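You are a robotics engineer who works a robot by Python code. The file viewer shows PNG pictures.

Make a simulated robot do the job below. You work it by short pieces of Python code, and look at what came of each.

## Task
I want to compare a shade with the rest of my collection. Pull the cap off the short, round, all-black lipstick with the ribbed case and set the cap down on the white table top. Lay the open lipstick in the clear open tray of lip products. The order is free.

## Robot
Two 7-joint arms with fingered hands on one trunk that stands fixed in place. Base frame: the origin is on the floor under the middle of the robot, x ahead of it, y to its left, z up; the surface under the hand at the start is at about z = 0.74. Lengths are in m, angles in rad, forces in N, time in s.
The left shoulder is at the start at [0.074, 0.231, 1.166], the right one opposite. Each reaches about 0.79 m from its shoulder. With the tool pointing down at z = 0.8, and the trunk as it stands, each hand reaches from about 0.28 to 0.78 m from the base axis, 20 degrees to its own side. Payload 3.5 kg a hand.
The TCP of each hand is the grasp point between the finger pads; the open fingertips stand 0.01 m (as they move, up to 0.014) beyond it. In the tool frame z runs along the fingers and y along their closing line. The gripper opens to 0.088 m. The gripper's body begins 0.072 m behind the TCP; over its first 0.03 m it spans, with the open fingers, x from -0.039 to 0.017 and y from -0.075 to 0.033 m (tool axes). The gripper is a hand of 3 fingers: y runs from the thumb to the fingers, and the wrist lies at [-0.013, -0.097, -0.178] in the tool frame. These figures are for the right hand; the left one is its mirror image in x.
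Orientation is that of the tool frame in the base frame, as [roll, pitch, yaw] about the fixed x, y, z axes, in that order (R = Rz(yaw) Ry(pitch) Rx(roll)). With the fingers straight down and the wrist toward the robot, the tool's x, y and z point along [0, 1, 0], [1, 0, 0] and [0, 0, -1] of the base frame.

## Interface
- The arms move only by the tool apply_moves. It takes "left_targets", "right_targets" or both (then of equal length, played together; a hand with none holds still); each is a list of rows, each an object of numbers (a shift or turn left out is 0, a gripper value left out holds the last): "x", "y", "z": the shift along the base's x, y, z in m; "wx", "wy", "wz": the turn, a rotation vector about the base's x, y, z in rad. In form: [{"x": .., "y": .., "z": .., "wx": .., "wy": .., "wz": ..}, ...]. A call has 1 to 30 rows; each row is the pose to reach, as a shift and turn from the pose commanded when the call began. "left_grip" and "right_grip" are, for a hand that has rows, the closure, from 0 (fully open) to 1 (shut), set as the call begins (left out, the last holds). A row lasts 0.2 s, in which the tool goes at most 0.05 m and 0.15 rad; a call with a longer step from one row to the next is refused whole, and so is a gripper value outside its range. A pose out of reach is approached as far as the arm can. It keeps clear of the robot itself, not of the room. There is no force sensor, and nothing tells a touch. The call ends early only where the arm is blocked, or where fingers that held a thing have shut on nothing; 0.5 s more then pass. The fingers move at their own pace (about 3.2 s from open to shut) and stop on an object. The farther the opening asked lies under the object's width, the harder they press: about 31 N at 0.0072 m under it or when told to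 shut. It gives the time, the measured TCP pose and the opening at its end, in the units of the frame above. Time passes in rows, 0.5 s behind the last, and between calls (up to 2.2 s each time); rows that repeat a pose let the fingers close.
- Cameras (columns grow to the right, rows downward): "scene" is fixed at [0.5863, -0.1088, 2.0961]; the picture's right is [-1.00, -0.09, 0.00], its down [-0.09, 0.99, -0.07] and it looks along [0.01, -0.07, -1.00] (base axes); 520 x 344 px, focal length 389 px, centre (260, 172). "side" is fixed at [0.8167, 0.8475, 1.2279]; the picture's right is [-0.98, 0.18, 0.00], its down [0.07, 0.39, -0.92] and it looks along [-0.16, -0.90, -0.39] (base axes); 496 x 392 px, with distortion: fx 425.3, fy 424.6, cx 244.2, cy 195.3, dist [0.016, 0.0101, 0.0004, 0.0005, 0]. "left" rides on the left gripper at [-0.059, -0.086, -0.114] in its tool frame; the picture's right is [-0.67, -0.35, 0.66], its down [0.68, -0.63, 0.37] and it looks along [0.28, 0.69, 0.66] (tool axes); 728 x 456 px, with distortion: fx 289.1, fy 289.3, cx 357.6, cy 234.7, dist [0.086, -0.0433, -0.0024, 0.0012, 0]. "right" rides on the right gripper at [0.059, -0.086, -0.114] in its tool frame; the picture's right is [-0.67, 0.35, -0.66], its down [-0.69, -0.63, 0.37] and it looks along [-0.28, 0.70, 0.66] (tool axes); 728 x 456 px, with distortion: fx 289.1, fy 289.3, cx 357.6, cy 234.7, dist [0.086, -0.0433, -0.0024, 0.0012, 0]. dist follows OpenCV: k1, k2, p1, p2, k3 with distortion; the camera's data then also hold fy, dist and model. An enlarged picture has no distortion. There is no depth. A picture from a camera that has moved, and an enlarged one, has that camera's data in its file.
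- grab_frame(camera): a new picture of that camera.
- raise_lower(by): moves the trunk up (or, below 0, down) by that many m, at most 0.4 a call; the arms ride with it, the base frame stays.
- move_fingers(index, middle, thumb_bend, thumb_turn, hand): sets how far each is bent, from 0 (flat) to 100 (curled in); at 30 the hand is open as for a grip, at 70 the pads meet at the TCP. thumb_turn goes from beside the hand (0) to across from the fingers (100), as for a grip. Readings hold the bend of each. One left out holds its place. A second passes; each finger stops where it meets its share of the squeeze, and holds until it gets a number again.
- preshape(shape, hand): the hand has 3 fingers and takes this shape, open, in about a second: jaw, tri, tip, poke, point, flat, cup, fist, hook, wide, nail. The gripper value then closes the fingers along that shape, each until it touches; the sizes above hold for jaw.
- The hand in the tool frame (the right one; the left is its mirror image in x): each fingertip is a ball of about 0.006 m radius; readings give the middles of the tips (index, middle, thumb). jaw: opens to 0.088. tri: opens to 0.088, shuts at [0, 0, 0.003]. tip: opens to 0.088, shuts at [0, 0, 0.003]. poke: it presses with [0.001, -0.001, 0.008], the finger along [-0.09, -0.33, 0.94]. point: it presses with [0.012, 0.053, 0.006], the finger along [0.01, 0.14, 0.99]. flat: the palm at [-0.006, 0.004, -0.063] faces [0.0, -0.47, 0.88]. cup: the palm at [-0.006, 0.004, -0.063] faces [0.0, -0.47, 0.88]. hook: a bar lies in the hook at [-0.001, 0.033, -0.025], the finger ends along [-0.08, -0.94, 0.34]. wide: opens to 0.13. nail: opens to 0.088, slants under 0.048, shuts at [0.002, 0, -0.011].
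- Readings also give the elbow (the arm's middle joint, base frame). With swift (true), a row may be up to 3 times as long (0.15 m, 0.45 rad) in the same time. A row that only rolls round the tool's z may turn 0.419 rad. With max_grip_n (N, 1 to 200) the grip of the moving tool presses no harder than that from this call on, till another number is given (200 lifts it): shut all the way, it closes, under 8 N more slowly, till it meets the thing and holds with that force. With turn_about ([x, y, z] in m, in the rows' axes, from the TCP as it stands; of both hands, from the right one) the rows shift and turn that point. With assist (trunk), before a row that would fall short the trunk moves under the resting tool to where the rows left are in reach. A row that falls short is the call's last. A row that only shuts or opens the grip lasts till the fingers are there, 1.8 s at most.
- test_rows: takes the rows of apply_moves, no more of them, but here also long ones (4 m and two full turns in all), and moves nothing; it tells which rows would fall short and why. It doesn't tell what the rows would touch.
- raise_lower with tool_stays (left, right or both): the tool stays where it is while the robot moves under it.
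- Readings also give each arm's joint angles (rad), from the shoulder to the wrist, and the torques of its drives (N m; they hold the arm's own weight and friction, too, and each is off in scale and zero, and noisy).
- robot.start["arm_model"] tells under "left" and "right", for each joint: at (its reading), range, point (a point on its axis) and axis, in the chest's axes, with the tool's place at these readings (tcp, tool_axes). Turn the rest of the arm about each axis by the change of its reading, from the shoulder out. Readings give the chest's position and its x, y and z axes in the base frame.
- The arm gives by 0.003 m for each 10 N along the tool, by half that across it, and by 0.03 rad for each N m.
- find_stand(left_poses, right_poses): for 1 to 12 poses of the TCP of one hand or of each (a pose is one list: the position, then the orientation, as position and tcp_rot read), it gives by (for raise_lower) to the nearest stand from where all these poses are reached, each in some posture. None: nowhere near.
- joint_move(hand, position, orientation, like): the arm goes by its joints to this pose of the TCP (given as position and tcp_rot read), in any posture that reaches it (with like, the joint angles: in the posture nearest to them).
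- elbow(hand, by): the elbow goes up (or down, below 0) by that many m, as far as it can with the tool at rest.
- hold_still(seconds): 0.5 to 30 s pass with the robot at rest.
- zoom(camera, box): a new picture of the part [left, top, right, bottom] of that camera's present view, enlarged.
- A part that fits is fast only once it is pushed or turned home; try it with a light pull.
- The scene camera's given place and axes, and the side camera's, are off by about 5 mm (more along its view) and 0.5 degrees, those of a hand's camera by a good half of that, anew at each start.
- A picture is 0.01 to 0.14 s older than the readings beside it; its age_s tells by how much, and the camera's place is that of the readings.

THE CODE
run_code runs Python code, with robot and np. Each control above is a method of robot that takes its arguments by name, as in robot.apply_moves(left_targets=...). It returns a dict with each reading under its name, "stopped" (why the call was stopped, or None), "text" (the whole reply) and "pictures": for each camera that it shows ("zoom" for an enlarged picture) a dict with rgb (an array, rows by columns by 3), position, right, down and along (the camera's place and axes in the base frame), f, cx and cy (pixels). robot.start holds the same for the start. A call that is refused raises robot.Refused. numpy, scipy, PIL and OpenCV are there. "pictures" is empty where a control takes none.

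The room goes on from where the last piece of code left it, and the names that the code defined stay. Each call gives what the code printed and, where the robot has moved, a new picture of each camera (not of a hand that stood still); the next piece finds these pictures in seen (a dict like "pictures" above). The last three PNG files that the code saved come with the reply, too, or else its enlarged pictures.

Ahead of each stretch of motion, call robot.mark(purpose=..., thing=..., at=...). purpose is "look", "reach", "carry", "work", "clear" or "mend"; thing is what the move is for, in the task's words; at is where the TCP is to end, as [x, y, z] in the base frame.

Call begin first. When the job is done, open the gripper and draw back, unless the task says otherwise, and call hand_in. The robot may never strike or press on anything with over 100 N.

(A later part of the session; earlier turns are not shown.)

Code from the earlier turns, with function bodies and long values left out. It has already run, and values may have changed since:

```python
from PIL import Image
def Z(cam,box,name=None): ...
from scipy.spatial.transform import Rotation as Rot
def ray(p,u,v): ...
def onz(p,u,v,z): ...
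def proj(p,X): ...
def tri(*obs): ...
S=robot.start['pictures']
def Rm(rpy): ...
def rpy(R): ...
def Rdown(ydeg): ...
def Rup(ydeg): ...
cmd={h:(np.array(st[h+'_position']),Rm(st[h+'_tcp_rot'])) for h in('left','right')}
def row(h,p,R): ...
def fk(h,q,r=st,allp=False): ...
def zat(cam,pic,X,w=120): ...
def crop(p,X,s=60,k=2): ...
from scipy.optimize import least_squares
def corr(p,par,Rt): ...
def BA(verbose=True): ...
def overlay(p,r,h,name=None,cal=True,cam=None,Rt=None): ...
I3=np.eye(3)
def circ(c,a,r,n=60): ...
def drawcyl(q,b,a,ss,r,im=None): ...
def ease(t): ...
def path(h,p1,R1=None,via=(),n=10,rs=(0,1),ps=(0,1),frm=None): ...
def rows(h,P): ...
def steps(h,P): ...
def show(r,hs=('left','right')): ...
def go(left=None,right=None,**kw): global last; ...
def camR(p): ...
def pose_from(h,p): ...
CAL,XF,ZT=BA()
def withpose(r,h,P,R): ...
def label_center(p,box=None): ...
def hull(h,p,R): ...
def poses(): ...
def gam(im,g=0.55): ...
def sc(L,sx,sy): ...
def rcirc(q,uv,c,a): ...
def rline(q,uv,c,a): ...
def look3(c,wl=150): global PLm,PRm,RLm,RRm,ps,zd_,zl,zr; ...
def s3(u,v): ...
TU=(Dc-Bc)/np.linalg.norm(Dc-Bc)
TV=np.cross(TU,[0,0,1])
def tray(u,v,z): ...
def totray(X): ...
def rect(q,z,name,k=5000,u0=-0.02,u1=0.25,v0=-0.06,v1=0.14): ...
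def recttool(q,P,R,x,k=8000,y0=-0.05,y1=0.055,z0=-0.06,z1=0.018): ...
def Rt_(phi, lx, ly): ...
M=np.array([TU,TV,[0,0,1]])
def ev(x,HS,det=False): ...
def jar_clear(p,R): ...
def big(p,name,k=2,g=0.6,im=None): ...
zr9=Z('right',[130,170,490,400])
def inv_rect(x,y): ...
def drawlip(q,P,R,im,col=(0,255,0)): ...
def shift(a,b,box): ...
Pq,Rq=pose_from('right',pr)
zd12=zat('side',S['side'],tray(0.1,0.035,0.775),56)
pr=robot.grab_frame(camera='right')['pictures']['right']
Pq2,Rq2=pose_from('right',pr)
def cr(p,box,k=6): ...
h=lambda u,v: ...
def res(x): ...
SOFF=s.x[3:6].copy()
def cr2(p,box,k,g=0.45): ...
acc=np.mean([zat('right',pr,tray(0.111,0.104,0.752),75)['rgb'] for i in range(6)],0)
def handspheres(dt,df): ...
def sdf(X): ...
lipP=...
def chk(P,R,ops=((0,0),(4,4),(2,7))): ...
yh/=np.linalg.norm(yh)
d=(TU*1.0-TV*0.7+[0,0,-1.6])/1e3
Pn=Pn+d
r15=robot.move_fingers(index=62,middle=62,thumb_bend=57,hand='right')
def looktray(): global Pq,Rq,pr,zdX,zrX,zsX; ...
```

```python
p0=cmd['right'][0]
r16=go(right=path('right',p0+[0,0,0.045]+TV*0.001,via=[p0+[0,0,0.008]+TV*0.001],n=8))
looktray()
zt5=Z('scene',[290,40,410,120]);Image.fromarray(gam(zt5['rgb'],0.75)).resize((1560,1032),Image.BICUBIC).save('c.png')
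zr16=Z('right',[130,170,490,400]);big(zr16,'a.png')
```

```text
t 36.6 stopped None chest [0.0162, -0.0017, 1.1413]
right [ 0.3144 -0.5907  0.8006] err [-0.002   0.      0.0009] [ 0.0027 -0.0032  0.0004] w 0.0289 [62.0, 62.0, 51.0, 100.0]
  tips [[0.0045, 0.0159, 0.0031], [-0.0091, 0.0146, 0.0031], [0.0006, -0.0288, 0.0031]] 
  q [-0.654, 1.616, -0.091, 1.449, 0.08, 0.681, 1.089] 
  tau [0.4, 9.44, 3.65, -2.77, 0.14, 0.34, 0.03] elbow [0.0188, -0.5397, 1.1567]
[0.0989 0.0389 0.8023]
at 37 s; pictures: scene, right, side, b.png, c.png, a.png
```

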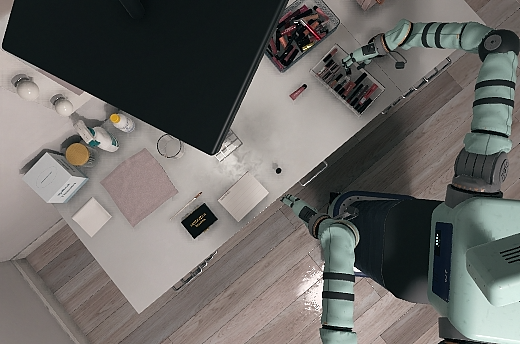

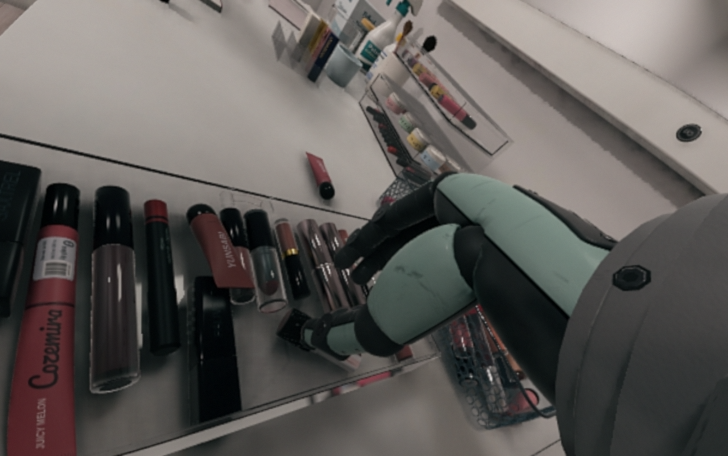

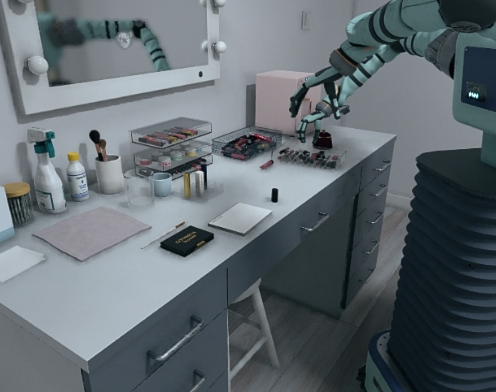

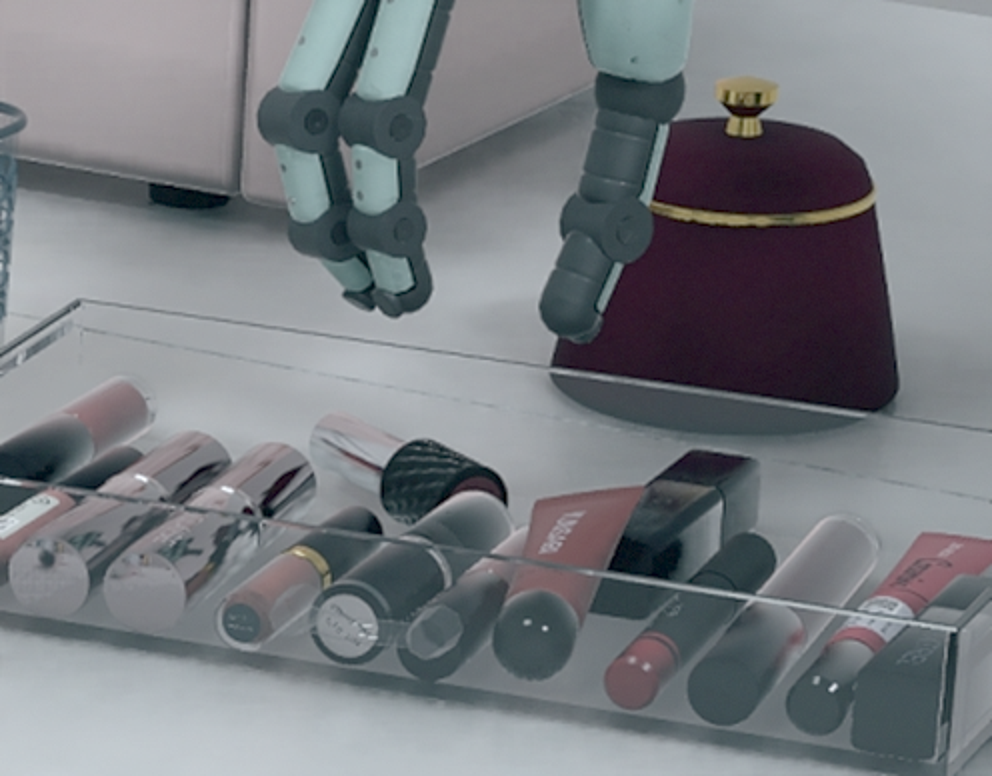

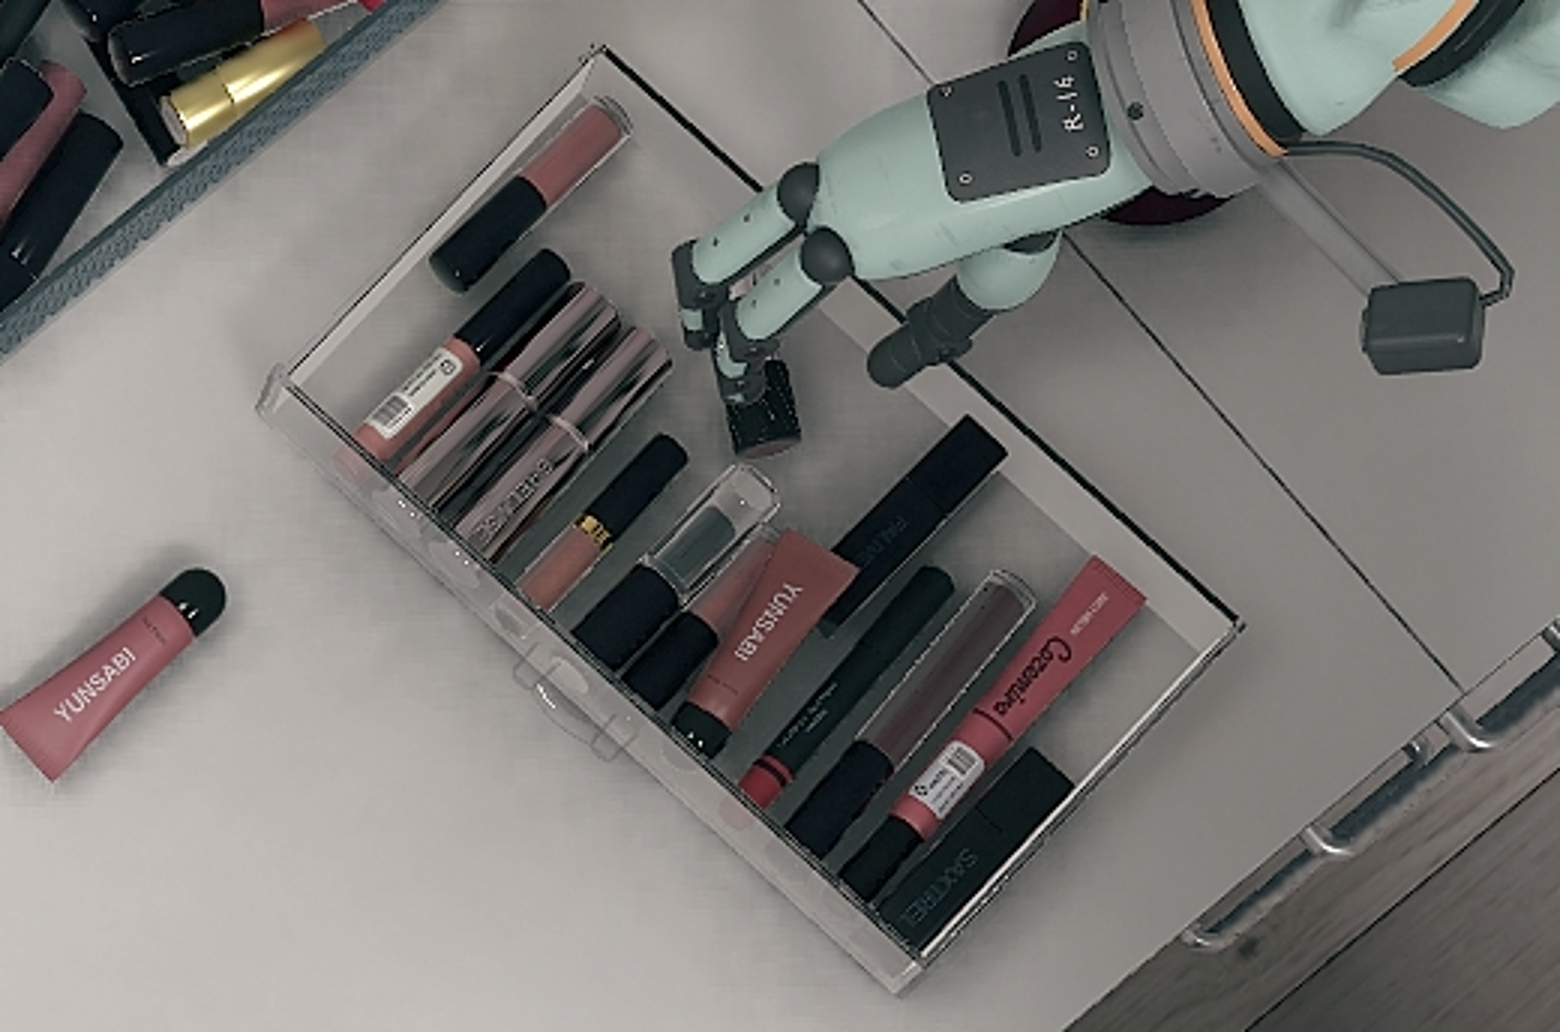

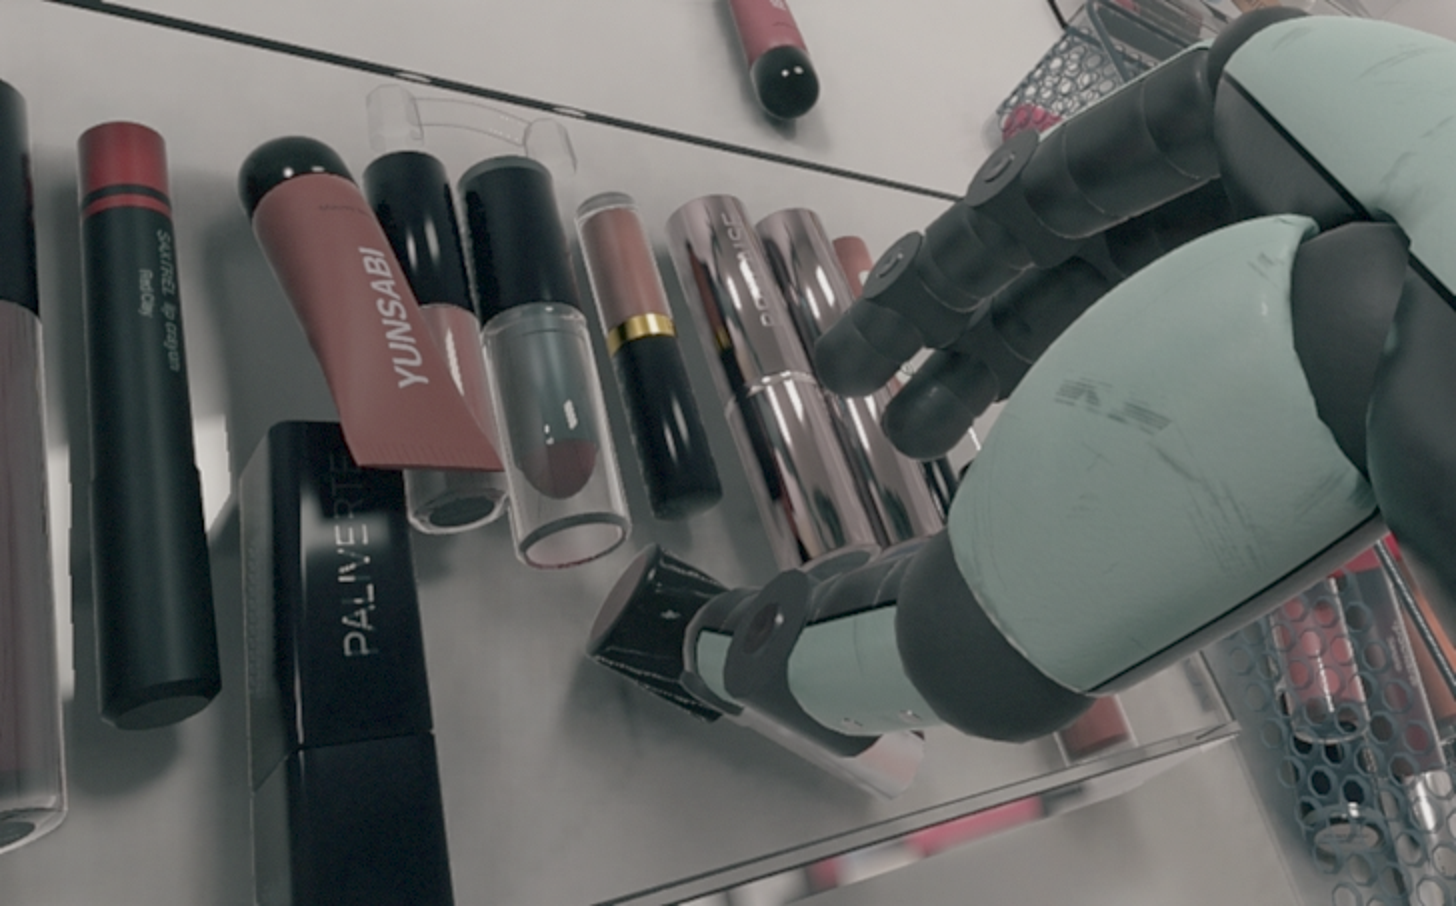

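```python
def avgz(cam,pic,X,w,n=8):
    L=[zat(cam,pic,X,w) for i in range(n)];p=dict(L[0]);p['rgb']=np.mean([l['rgb'] for l in L],0);return p
zdA=avgz('side',S['side'],tray(0.1,0.035,0.775),56)
def cr(p,box,k=10):
    a=p['rgb'][box[1]:box[3],box[0]:box[2]].mean(2);lo,hi=np.percentile(a,[20,97])
    return Image.fromarray((255*np.clip((a-lo)/(hi-lo),0,1)).astype(np.uint8)).resize(((box[2]-box[0])*k,(box[3]-box[1])*k),Image.BICUBIC)
sh=Image.new('L',(1200,600));sh.paste(cr(zd12,(130,283,190,343)),(0,0));sh.paste(cr(zdA,(144,283,204,343)),(600,0));sh.save('a.png')
print('tray shift',shift(zd12,zdX,(900,600,985,770)),shift(zd12,zdX,(40,285,130,345)),'label',shift(zd12,zdX,(285,590,345,662)))
zrA=avgz('right',pr,tray(0.111,0.104,0.754),85)
Image.fromarray((255*np.clip(zrA['rgb']/130,0,1)**0.5).astype(np.uint8)).resize((1456,906),Image.BICUBIC).save('b.png')
zdB=avgz('side',S['side'],tray(0.108,0.124,0.752),22);big(zdB,'c.png',2,im=gam(zdB['rgb'],0.7))
```

```text
tray shift (5, -1, 0.988) (6, -1, 0.956) label (27, -1, 0.918)
at 37 s; pictures: a.png, b.png, c.png
```

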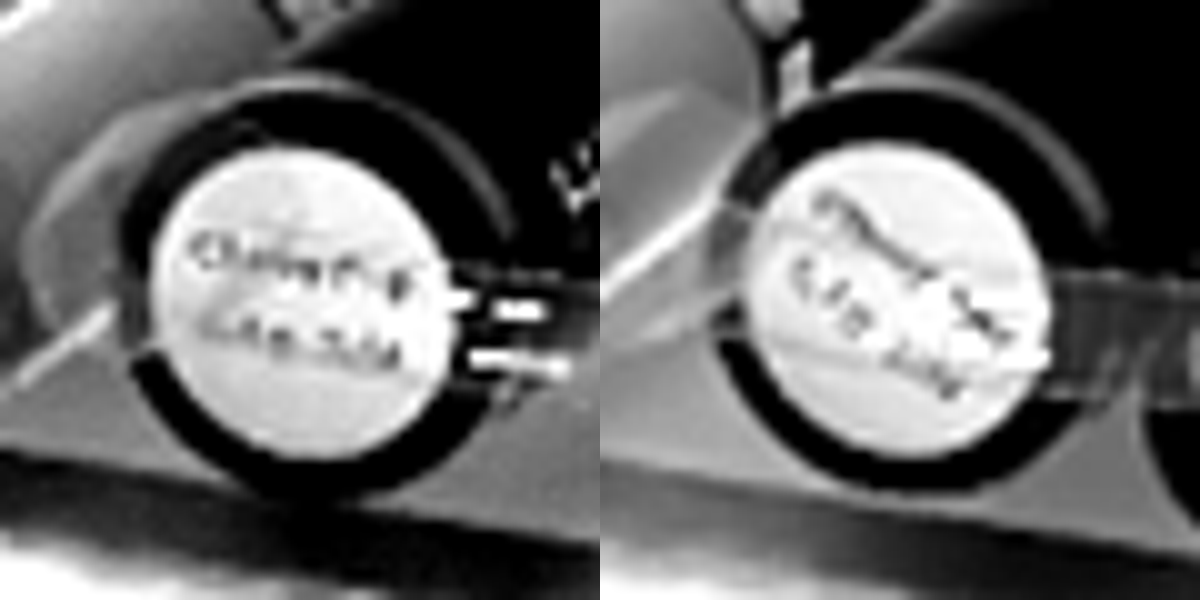

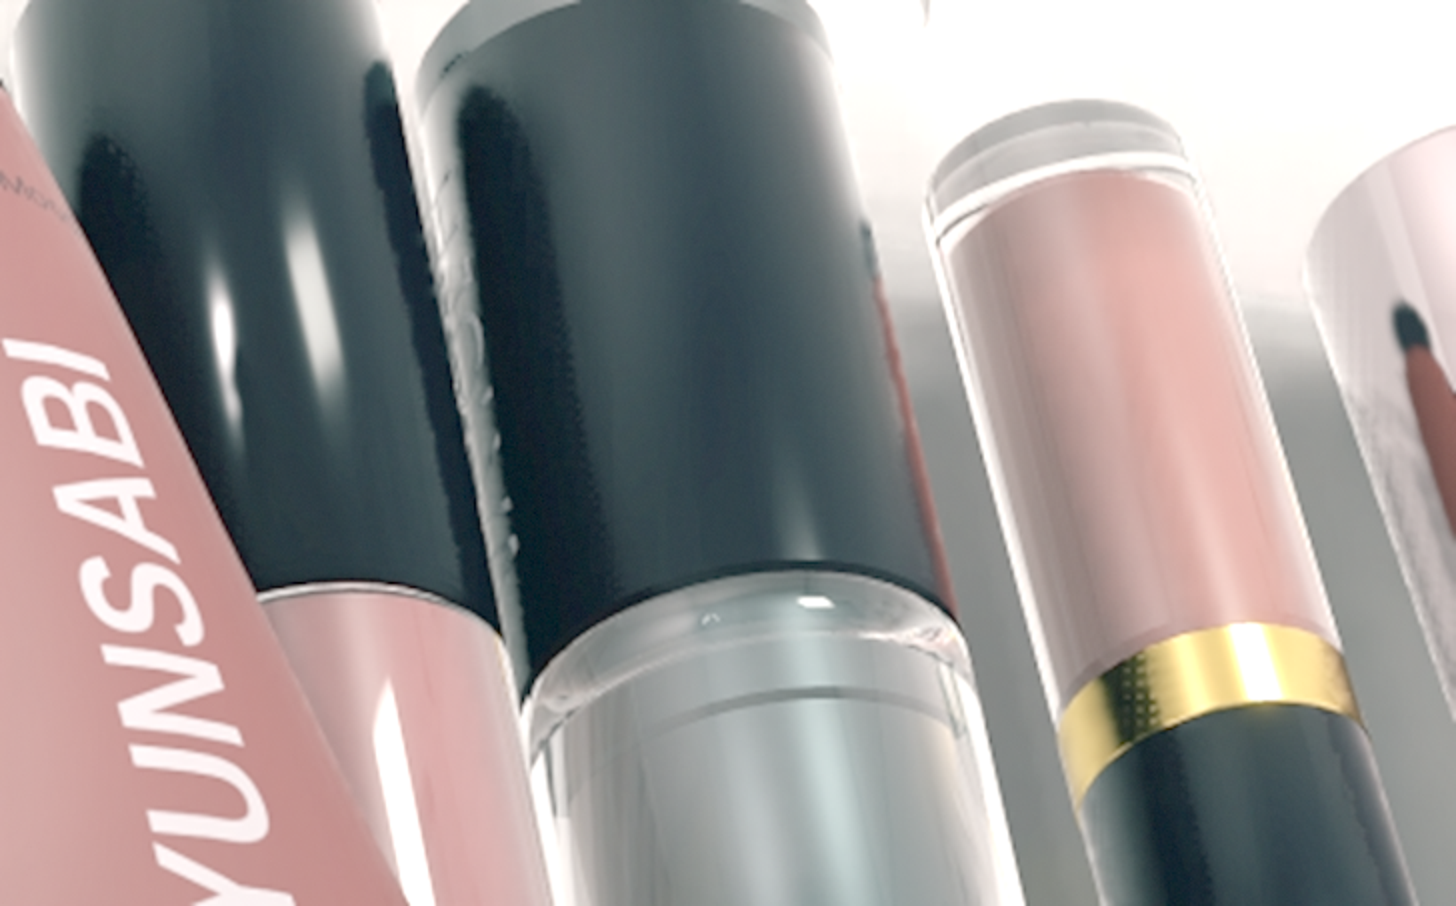

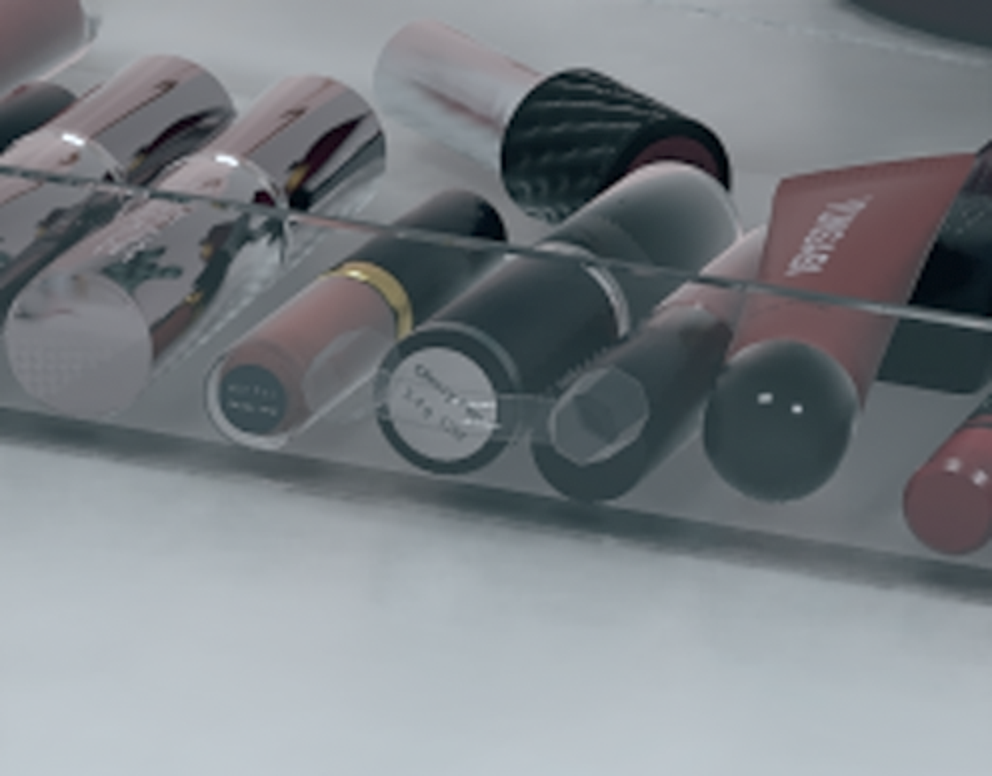

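```python
qr16=corr(zr16,CAL['right'],Rq);qd16=corr(zdX,CAL['side'],I3);qs16=corr(zt5,CAL['scene'],I3)
FT={'tubeL':((504,470),(533,494),(787,531)),'tubeR':((357,465),(646,486),(858,569)),'seam':((433,732),None,None),'thumbIP':((768,618),(630,234),None),'idxPIP':((997,165),(404,124),None),'avend':((575,543),None,(752,497))}
FT.pop('seam')
def res(x):
    e=[];qr=dict(qr16);qr['position']=qr16['position']+x[:3];qd=dict(qd16);qd['position']=qd16['position']+x[3:6]
    for i,(n,o) in enumerate(FT.items()):
        X=x[6+3*i:9+3*i]
        for q,uv,f_ in zip((qr,qd,qs16),o,(h,h,s3)):
            if uv: e+=list(proj(q,X)-f_(*uv))
    th=Pq+x[:3]+Rq@[0.0003,-0.0285,0.0028]
    e+=list((proj(qd,th)-h(570,308))/1.5)+list((proj(qs16,th)-s3(888,366))/1.0)
    return e+list(x[:3]/0.002)+list((x[3:6]-SOFF)/0.0007)
x0=np.r_[np.zeros(6),np.tile(tray(0.11,0.05,0.77),len(FT))]
s=least_squares(res,x0,x_scale=1e-3);print(s.x[:6],np.abs(s.fun).max())
Pn=Pq+s.x[:3];th=Pn+Rq@[0.0003,-0.0285,0.0028];print('tcp',totray(Pn),'thumb',totray(th))
for i,n in enumerate(FT):print(n,totray(s.x[6+3*i:9+3*i]))
qr16['position']=qr16['position']+s.x[:3];qd16['position']=qd16['position']+s.x[3:6]
X,e=tri((qd16,*h(346,626)),(qr16,*h(506,187)));print('label end',totray(X),e)
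for z in(0.7515,0.7525):print(totray(onz(qr16,*h(552,430),z)),totray(onz(qs16,*s3(700,545),z)))
zth=zat('side',S['side'],th,20);big(zth,'a.png')
```

```text
[-0.0004  0.0011  0.0003 -0.0004  0.0002 -0.0002] 2.209476084961409
tcp [0.0999 0.0396 0.8026] thumb [0.1187 0.0199 0.7936]
tubeL [0.1277 0.0599 0.7645]
tubeR [0.1499 0.0576 0.7697]
thumbIP [0.1287 0.0161 0.8108]
idxPIP [0.0945 0.0609 0.8391]
avend [0.1127 0.054  0.7522]
label end [0.1109 0.1255 0.7532] [1.573020669586702e-05, 1.5730206695968657e-05]
[0.1117 0.0745 0.7515] [0.1125 0.0742 0.7515]
[0.1123 0.0739 0.7525] [0.1125 0.0746 0.7525]
at 37 s; pictures: a.png
```

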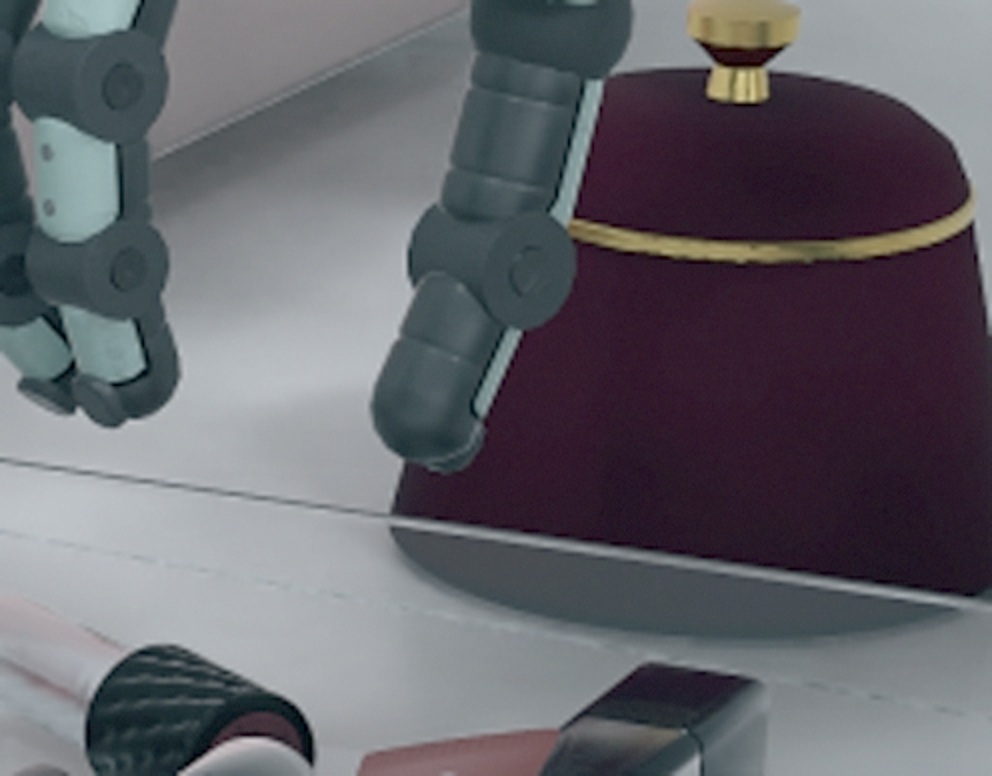

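```python
d=tray(0.1120,0.072,0.7677)-th;p0=cmd['right'][0]
PR=path('right',p0+d,via=[p0+d*[1,1,0]-[0,0,0.004],p0+d+[0,0,0.008]],n=9)
t=robot.test_rows(right_targets=rows('right',PR))['text'];assert t.startswith('every row'),t
robot.mark(purpose='mend',thing='clear-capped lipstick in the tray that rolled aside',at=[float(x) for x in Pn+d-TU*0.0075])
zdP=zdX
r17=go(right=PR);Pn=Pn+d
looktray();print('label',shift(zdP,zdX,(312,590,372,662)))
```

```text
t 38.8 stopped None chest [0.016, -0.0012, 1.1414]
right [ 0.3507 -0.5543  0.7761] err [-0.0029 -0.0006  0.0023] [ 0.0015 -0.0024  0.0006] w 0.029 [62.0, 62.0, 51.0, 100.0]
  tips [[0.0045, 0.0159, 0.0031], [-0.0091, 0.0146, 0.0031], [0.0006, -0.0288, 0.0031]] 
  q [-0.384, 1.571, -0.288, 1.511, 0.04, 0.503, 1.197] 
  tau [0.74, 11.11, 2.94, -1.62, 0.06, 0.08, -0.02] elbow [0.0366, -0.5437, 1.1275]
[0.0909 0.0902 0.7775]
label (0, 0, 0.991)
at 40 s; pictures: scene, right, side, a.png, b.png, c.png
```

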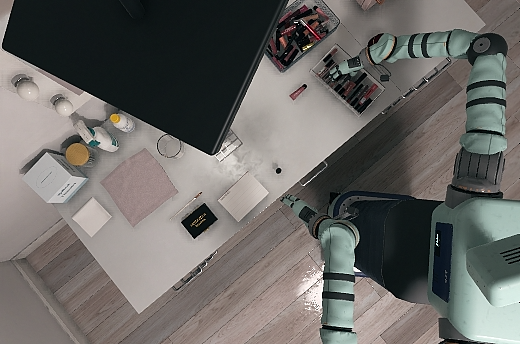

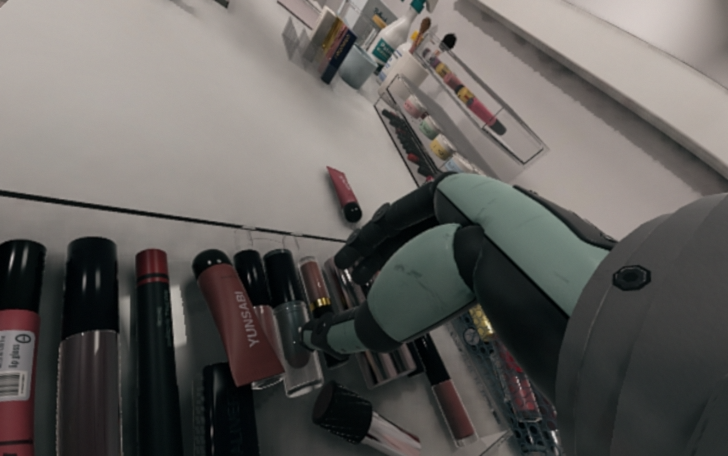

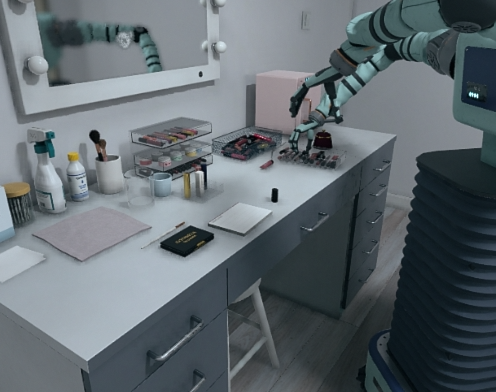

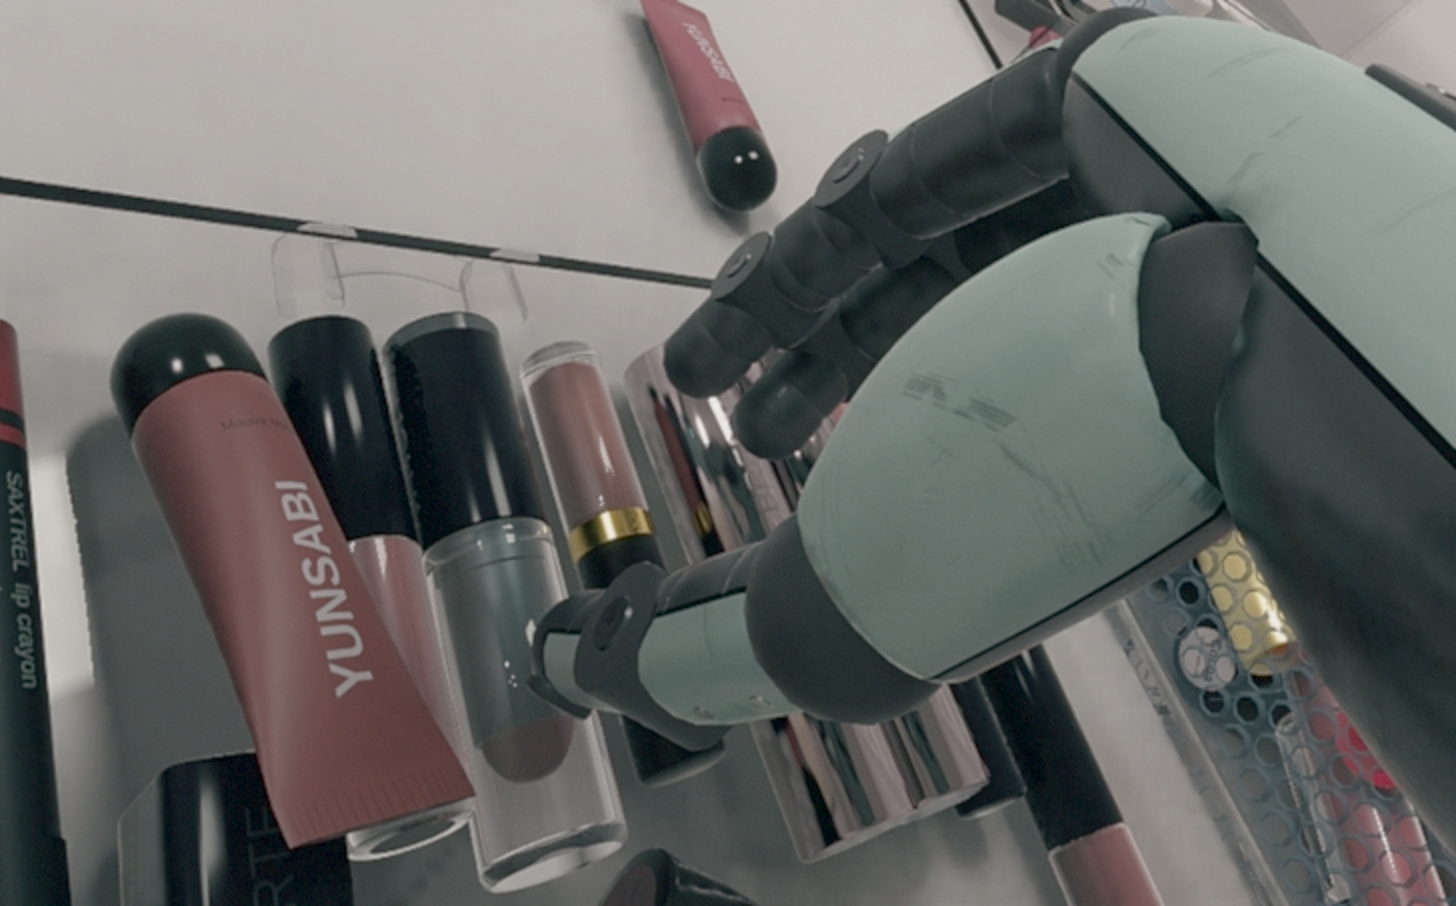

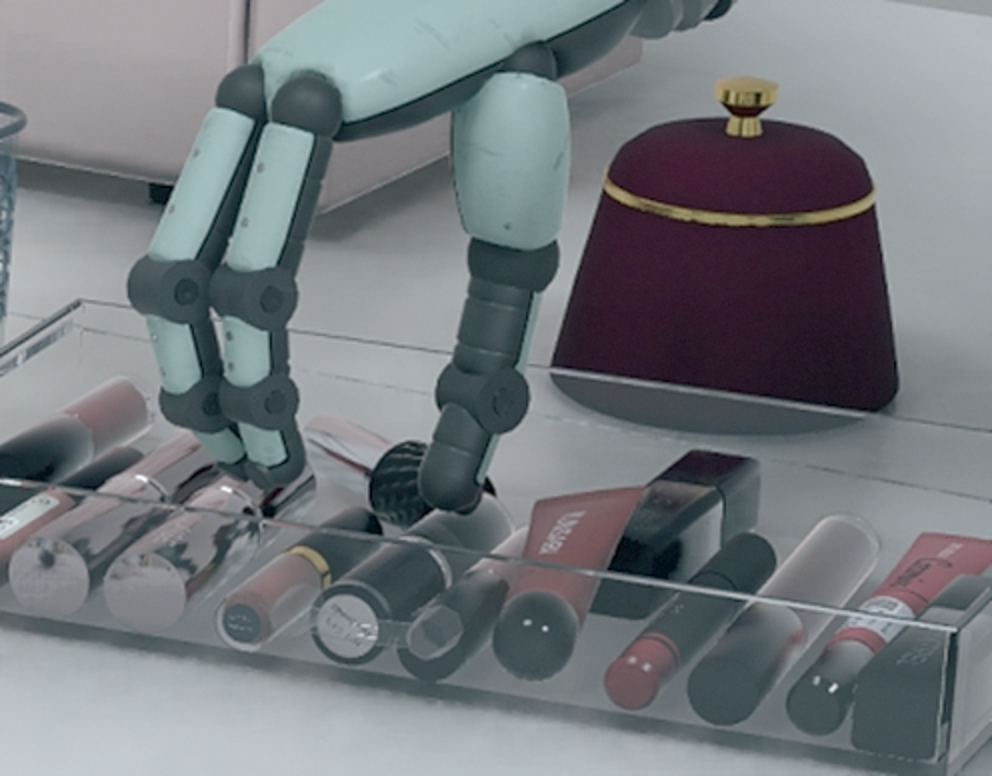

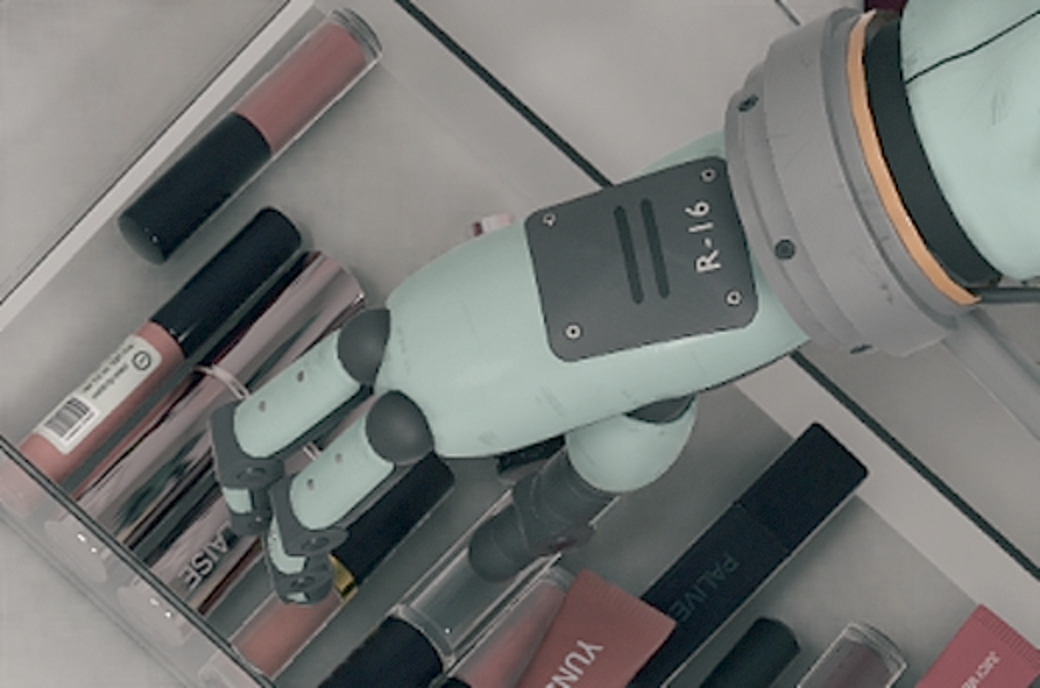

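```python
p0=cmd['right'][0];d=-TU*0.007-[0,0,0.0004]
r18=go(right=path('right',p0+d,via=[p0-[0,0,0.0005]-TU*0.002],n=7));Pn=Pn+d
looktray();print('label',shift(zdP,zdX,(312,590,372,662)))
```

```text
t 41.8 stopped None chest [0.0177, -0.0012, 1.1415]
right [ 0.357  -0.5562  0.7779] err [-0.0021  0.0018  0.0045] [0.0008 0.0005 0.001 ] w 0.0309 [62.0, 62.0, 45.0, 99.0]
  tips [[0.0045, 0.0159, 0.0031], [-0.0091, 0.0146, 0.0031], [0.0009, -0.0308, 0.0051]] 
  q [-0.332, 1.576, -0.332, 1.485, 0.019, 0.517, 1.222] 
  tau [-0.27, 10.24, 2.54, -2.1, -0.15, -0.17, -0.14] elbow [0.0416, -0.5421, 1.1298]
[0.0853 0.0912 0.7789]
label (-11, -1, 0.932)
at 42 s; pictures: scene, right, side, a.png, b.png, c.png
```

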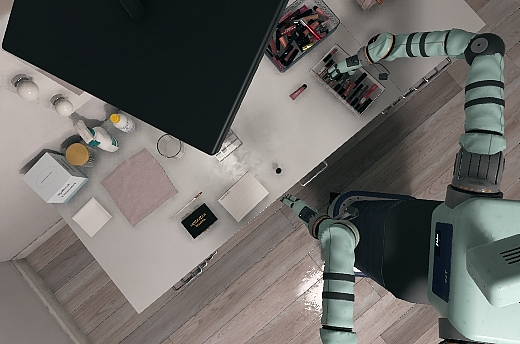

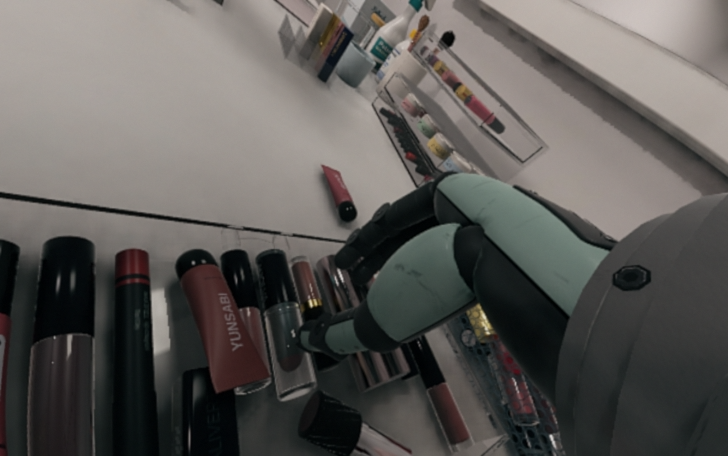

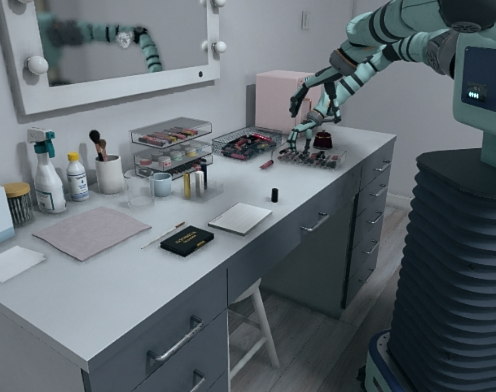

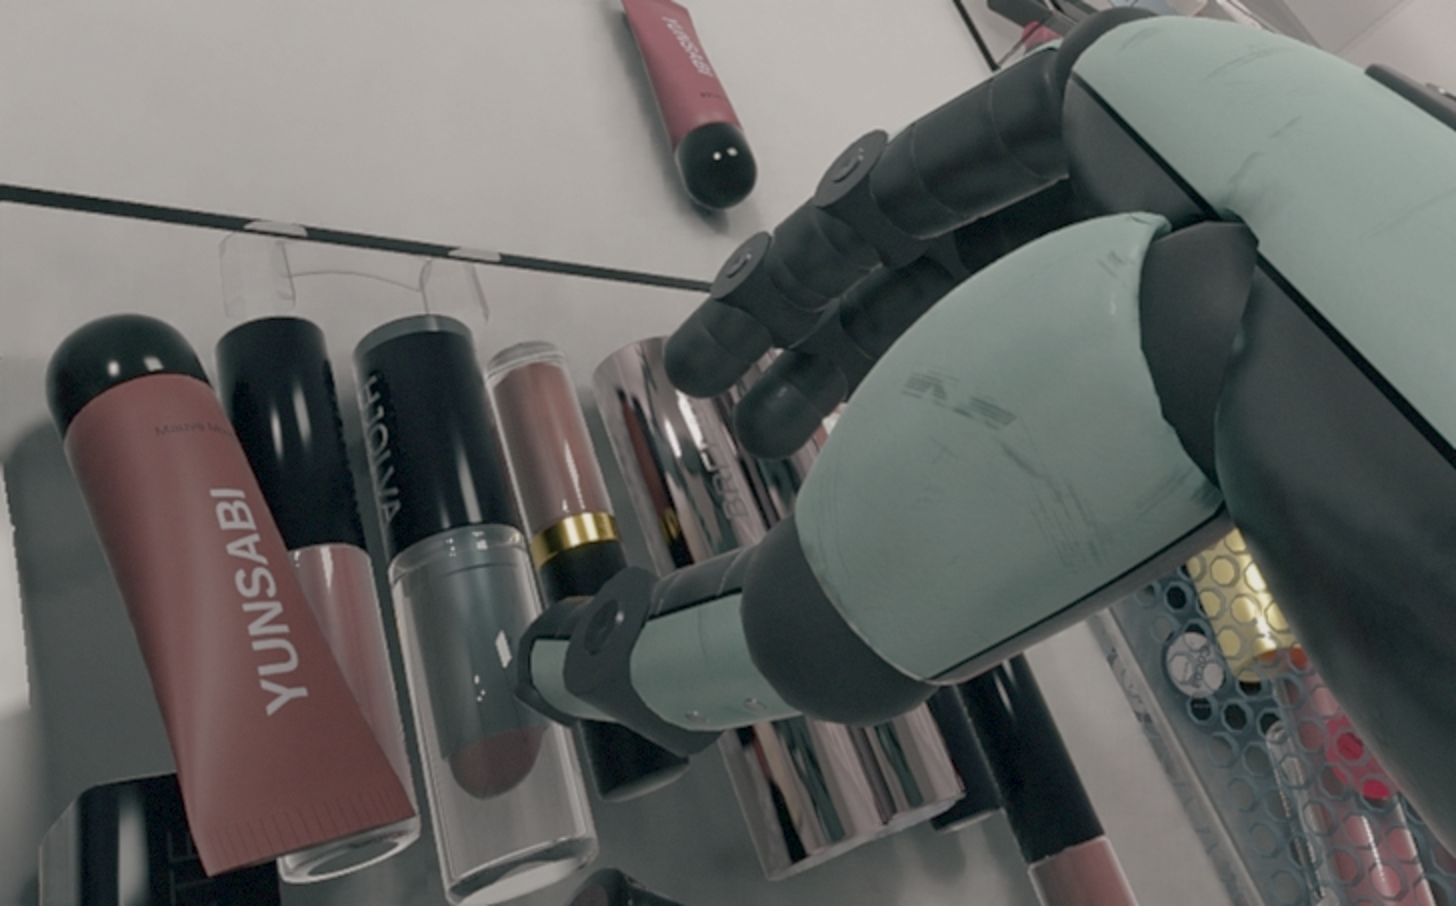

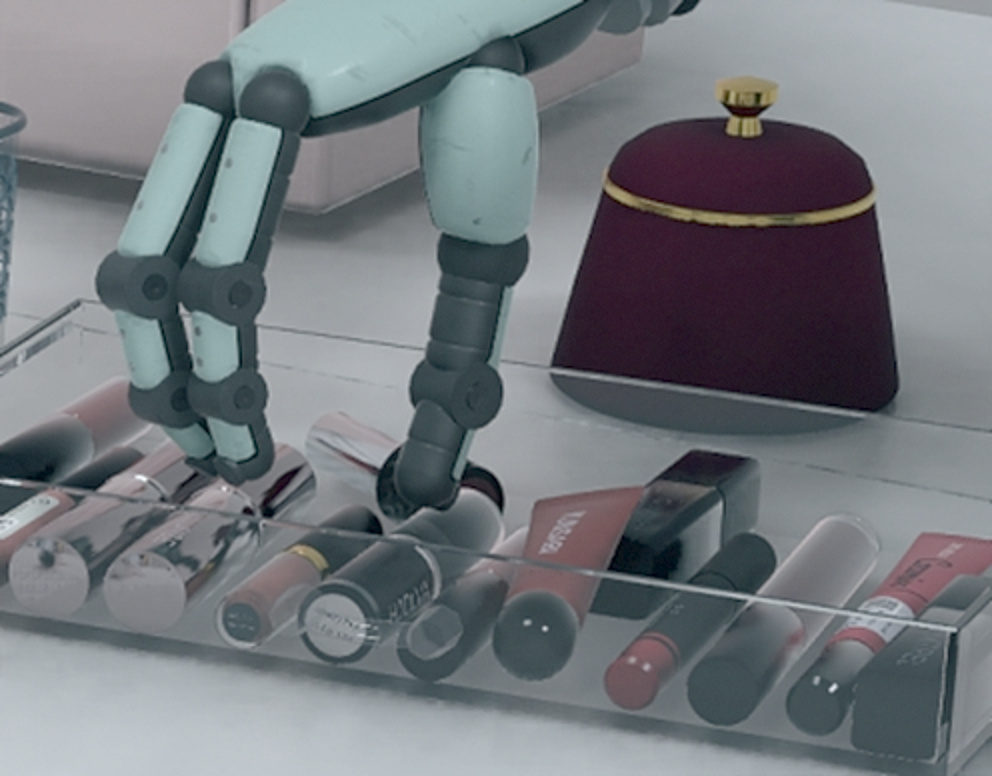

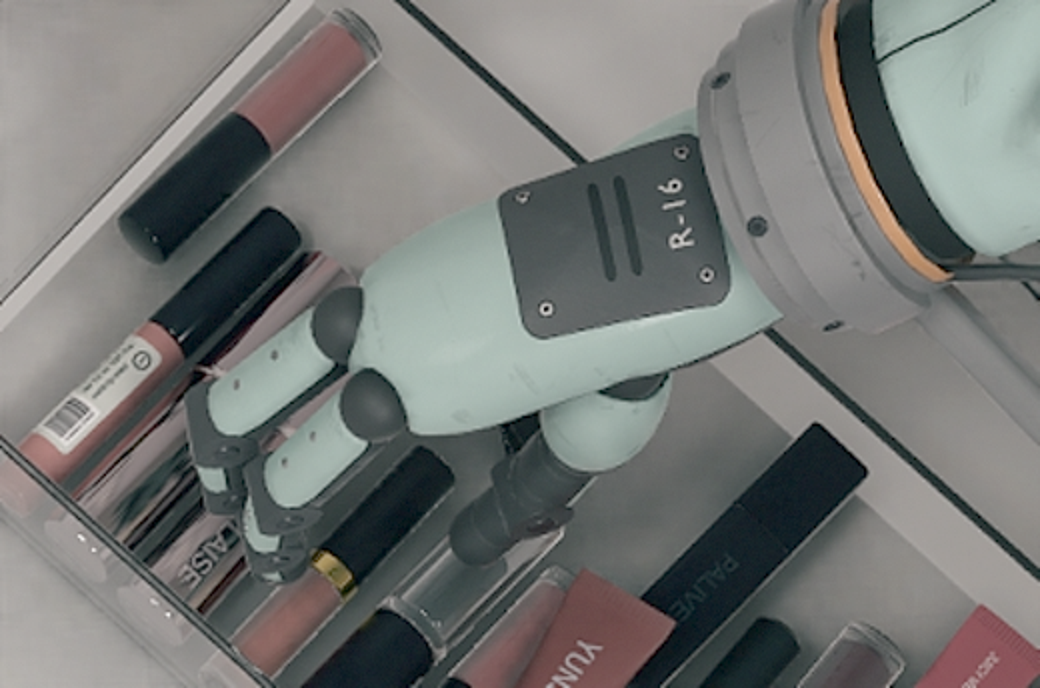

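```python
p0,R0=cmd['right'];p1=p0-TU*0.0025+[0,0,0.0004]
P=path('right',p1,n=3)+[(p1+[0,0,z],R0) for z in(0.0007,0.0016,0.0028,0.0045,0.008,0.014,0.022,0.028,0.03)]
r19=go(right=P)
looktray();print('label',shift(zdP,zdX,(312,590,372,662)))
```

```text
t 44.5 stopped None chest [0.0171, -0.0018, 1.1403]
right [ 0.3598 -0.5597  0.8065] err [-0.0013 -0.0002  0.0027] [ 0.0024 -0.0022  0.0006] w 0.0346 [62.0, 62.0, 37.0, 99.0]
  tips [[0.0045, 0.0159, 0.0031], [-0.0091, 0.0146, 0.0031], [0.0005, -0.035, 0.0046]] 
  q [-0.468, 1.655, -0.208, 1.531, 0.099, 0.527, 1.203] 
  tau [2.09, 10.89, 3.76, -2.44, 0.09, 0.38, -0.02] elbow [0.0386, -0.5448, 1.1555]
[0.0837 0.0904 0.8075]
label (-16, -2, 0.918)
at 45 s; pictures: scene, right, side, a.png, b.png, c.png
```

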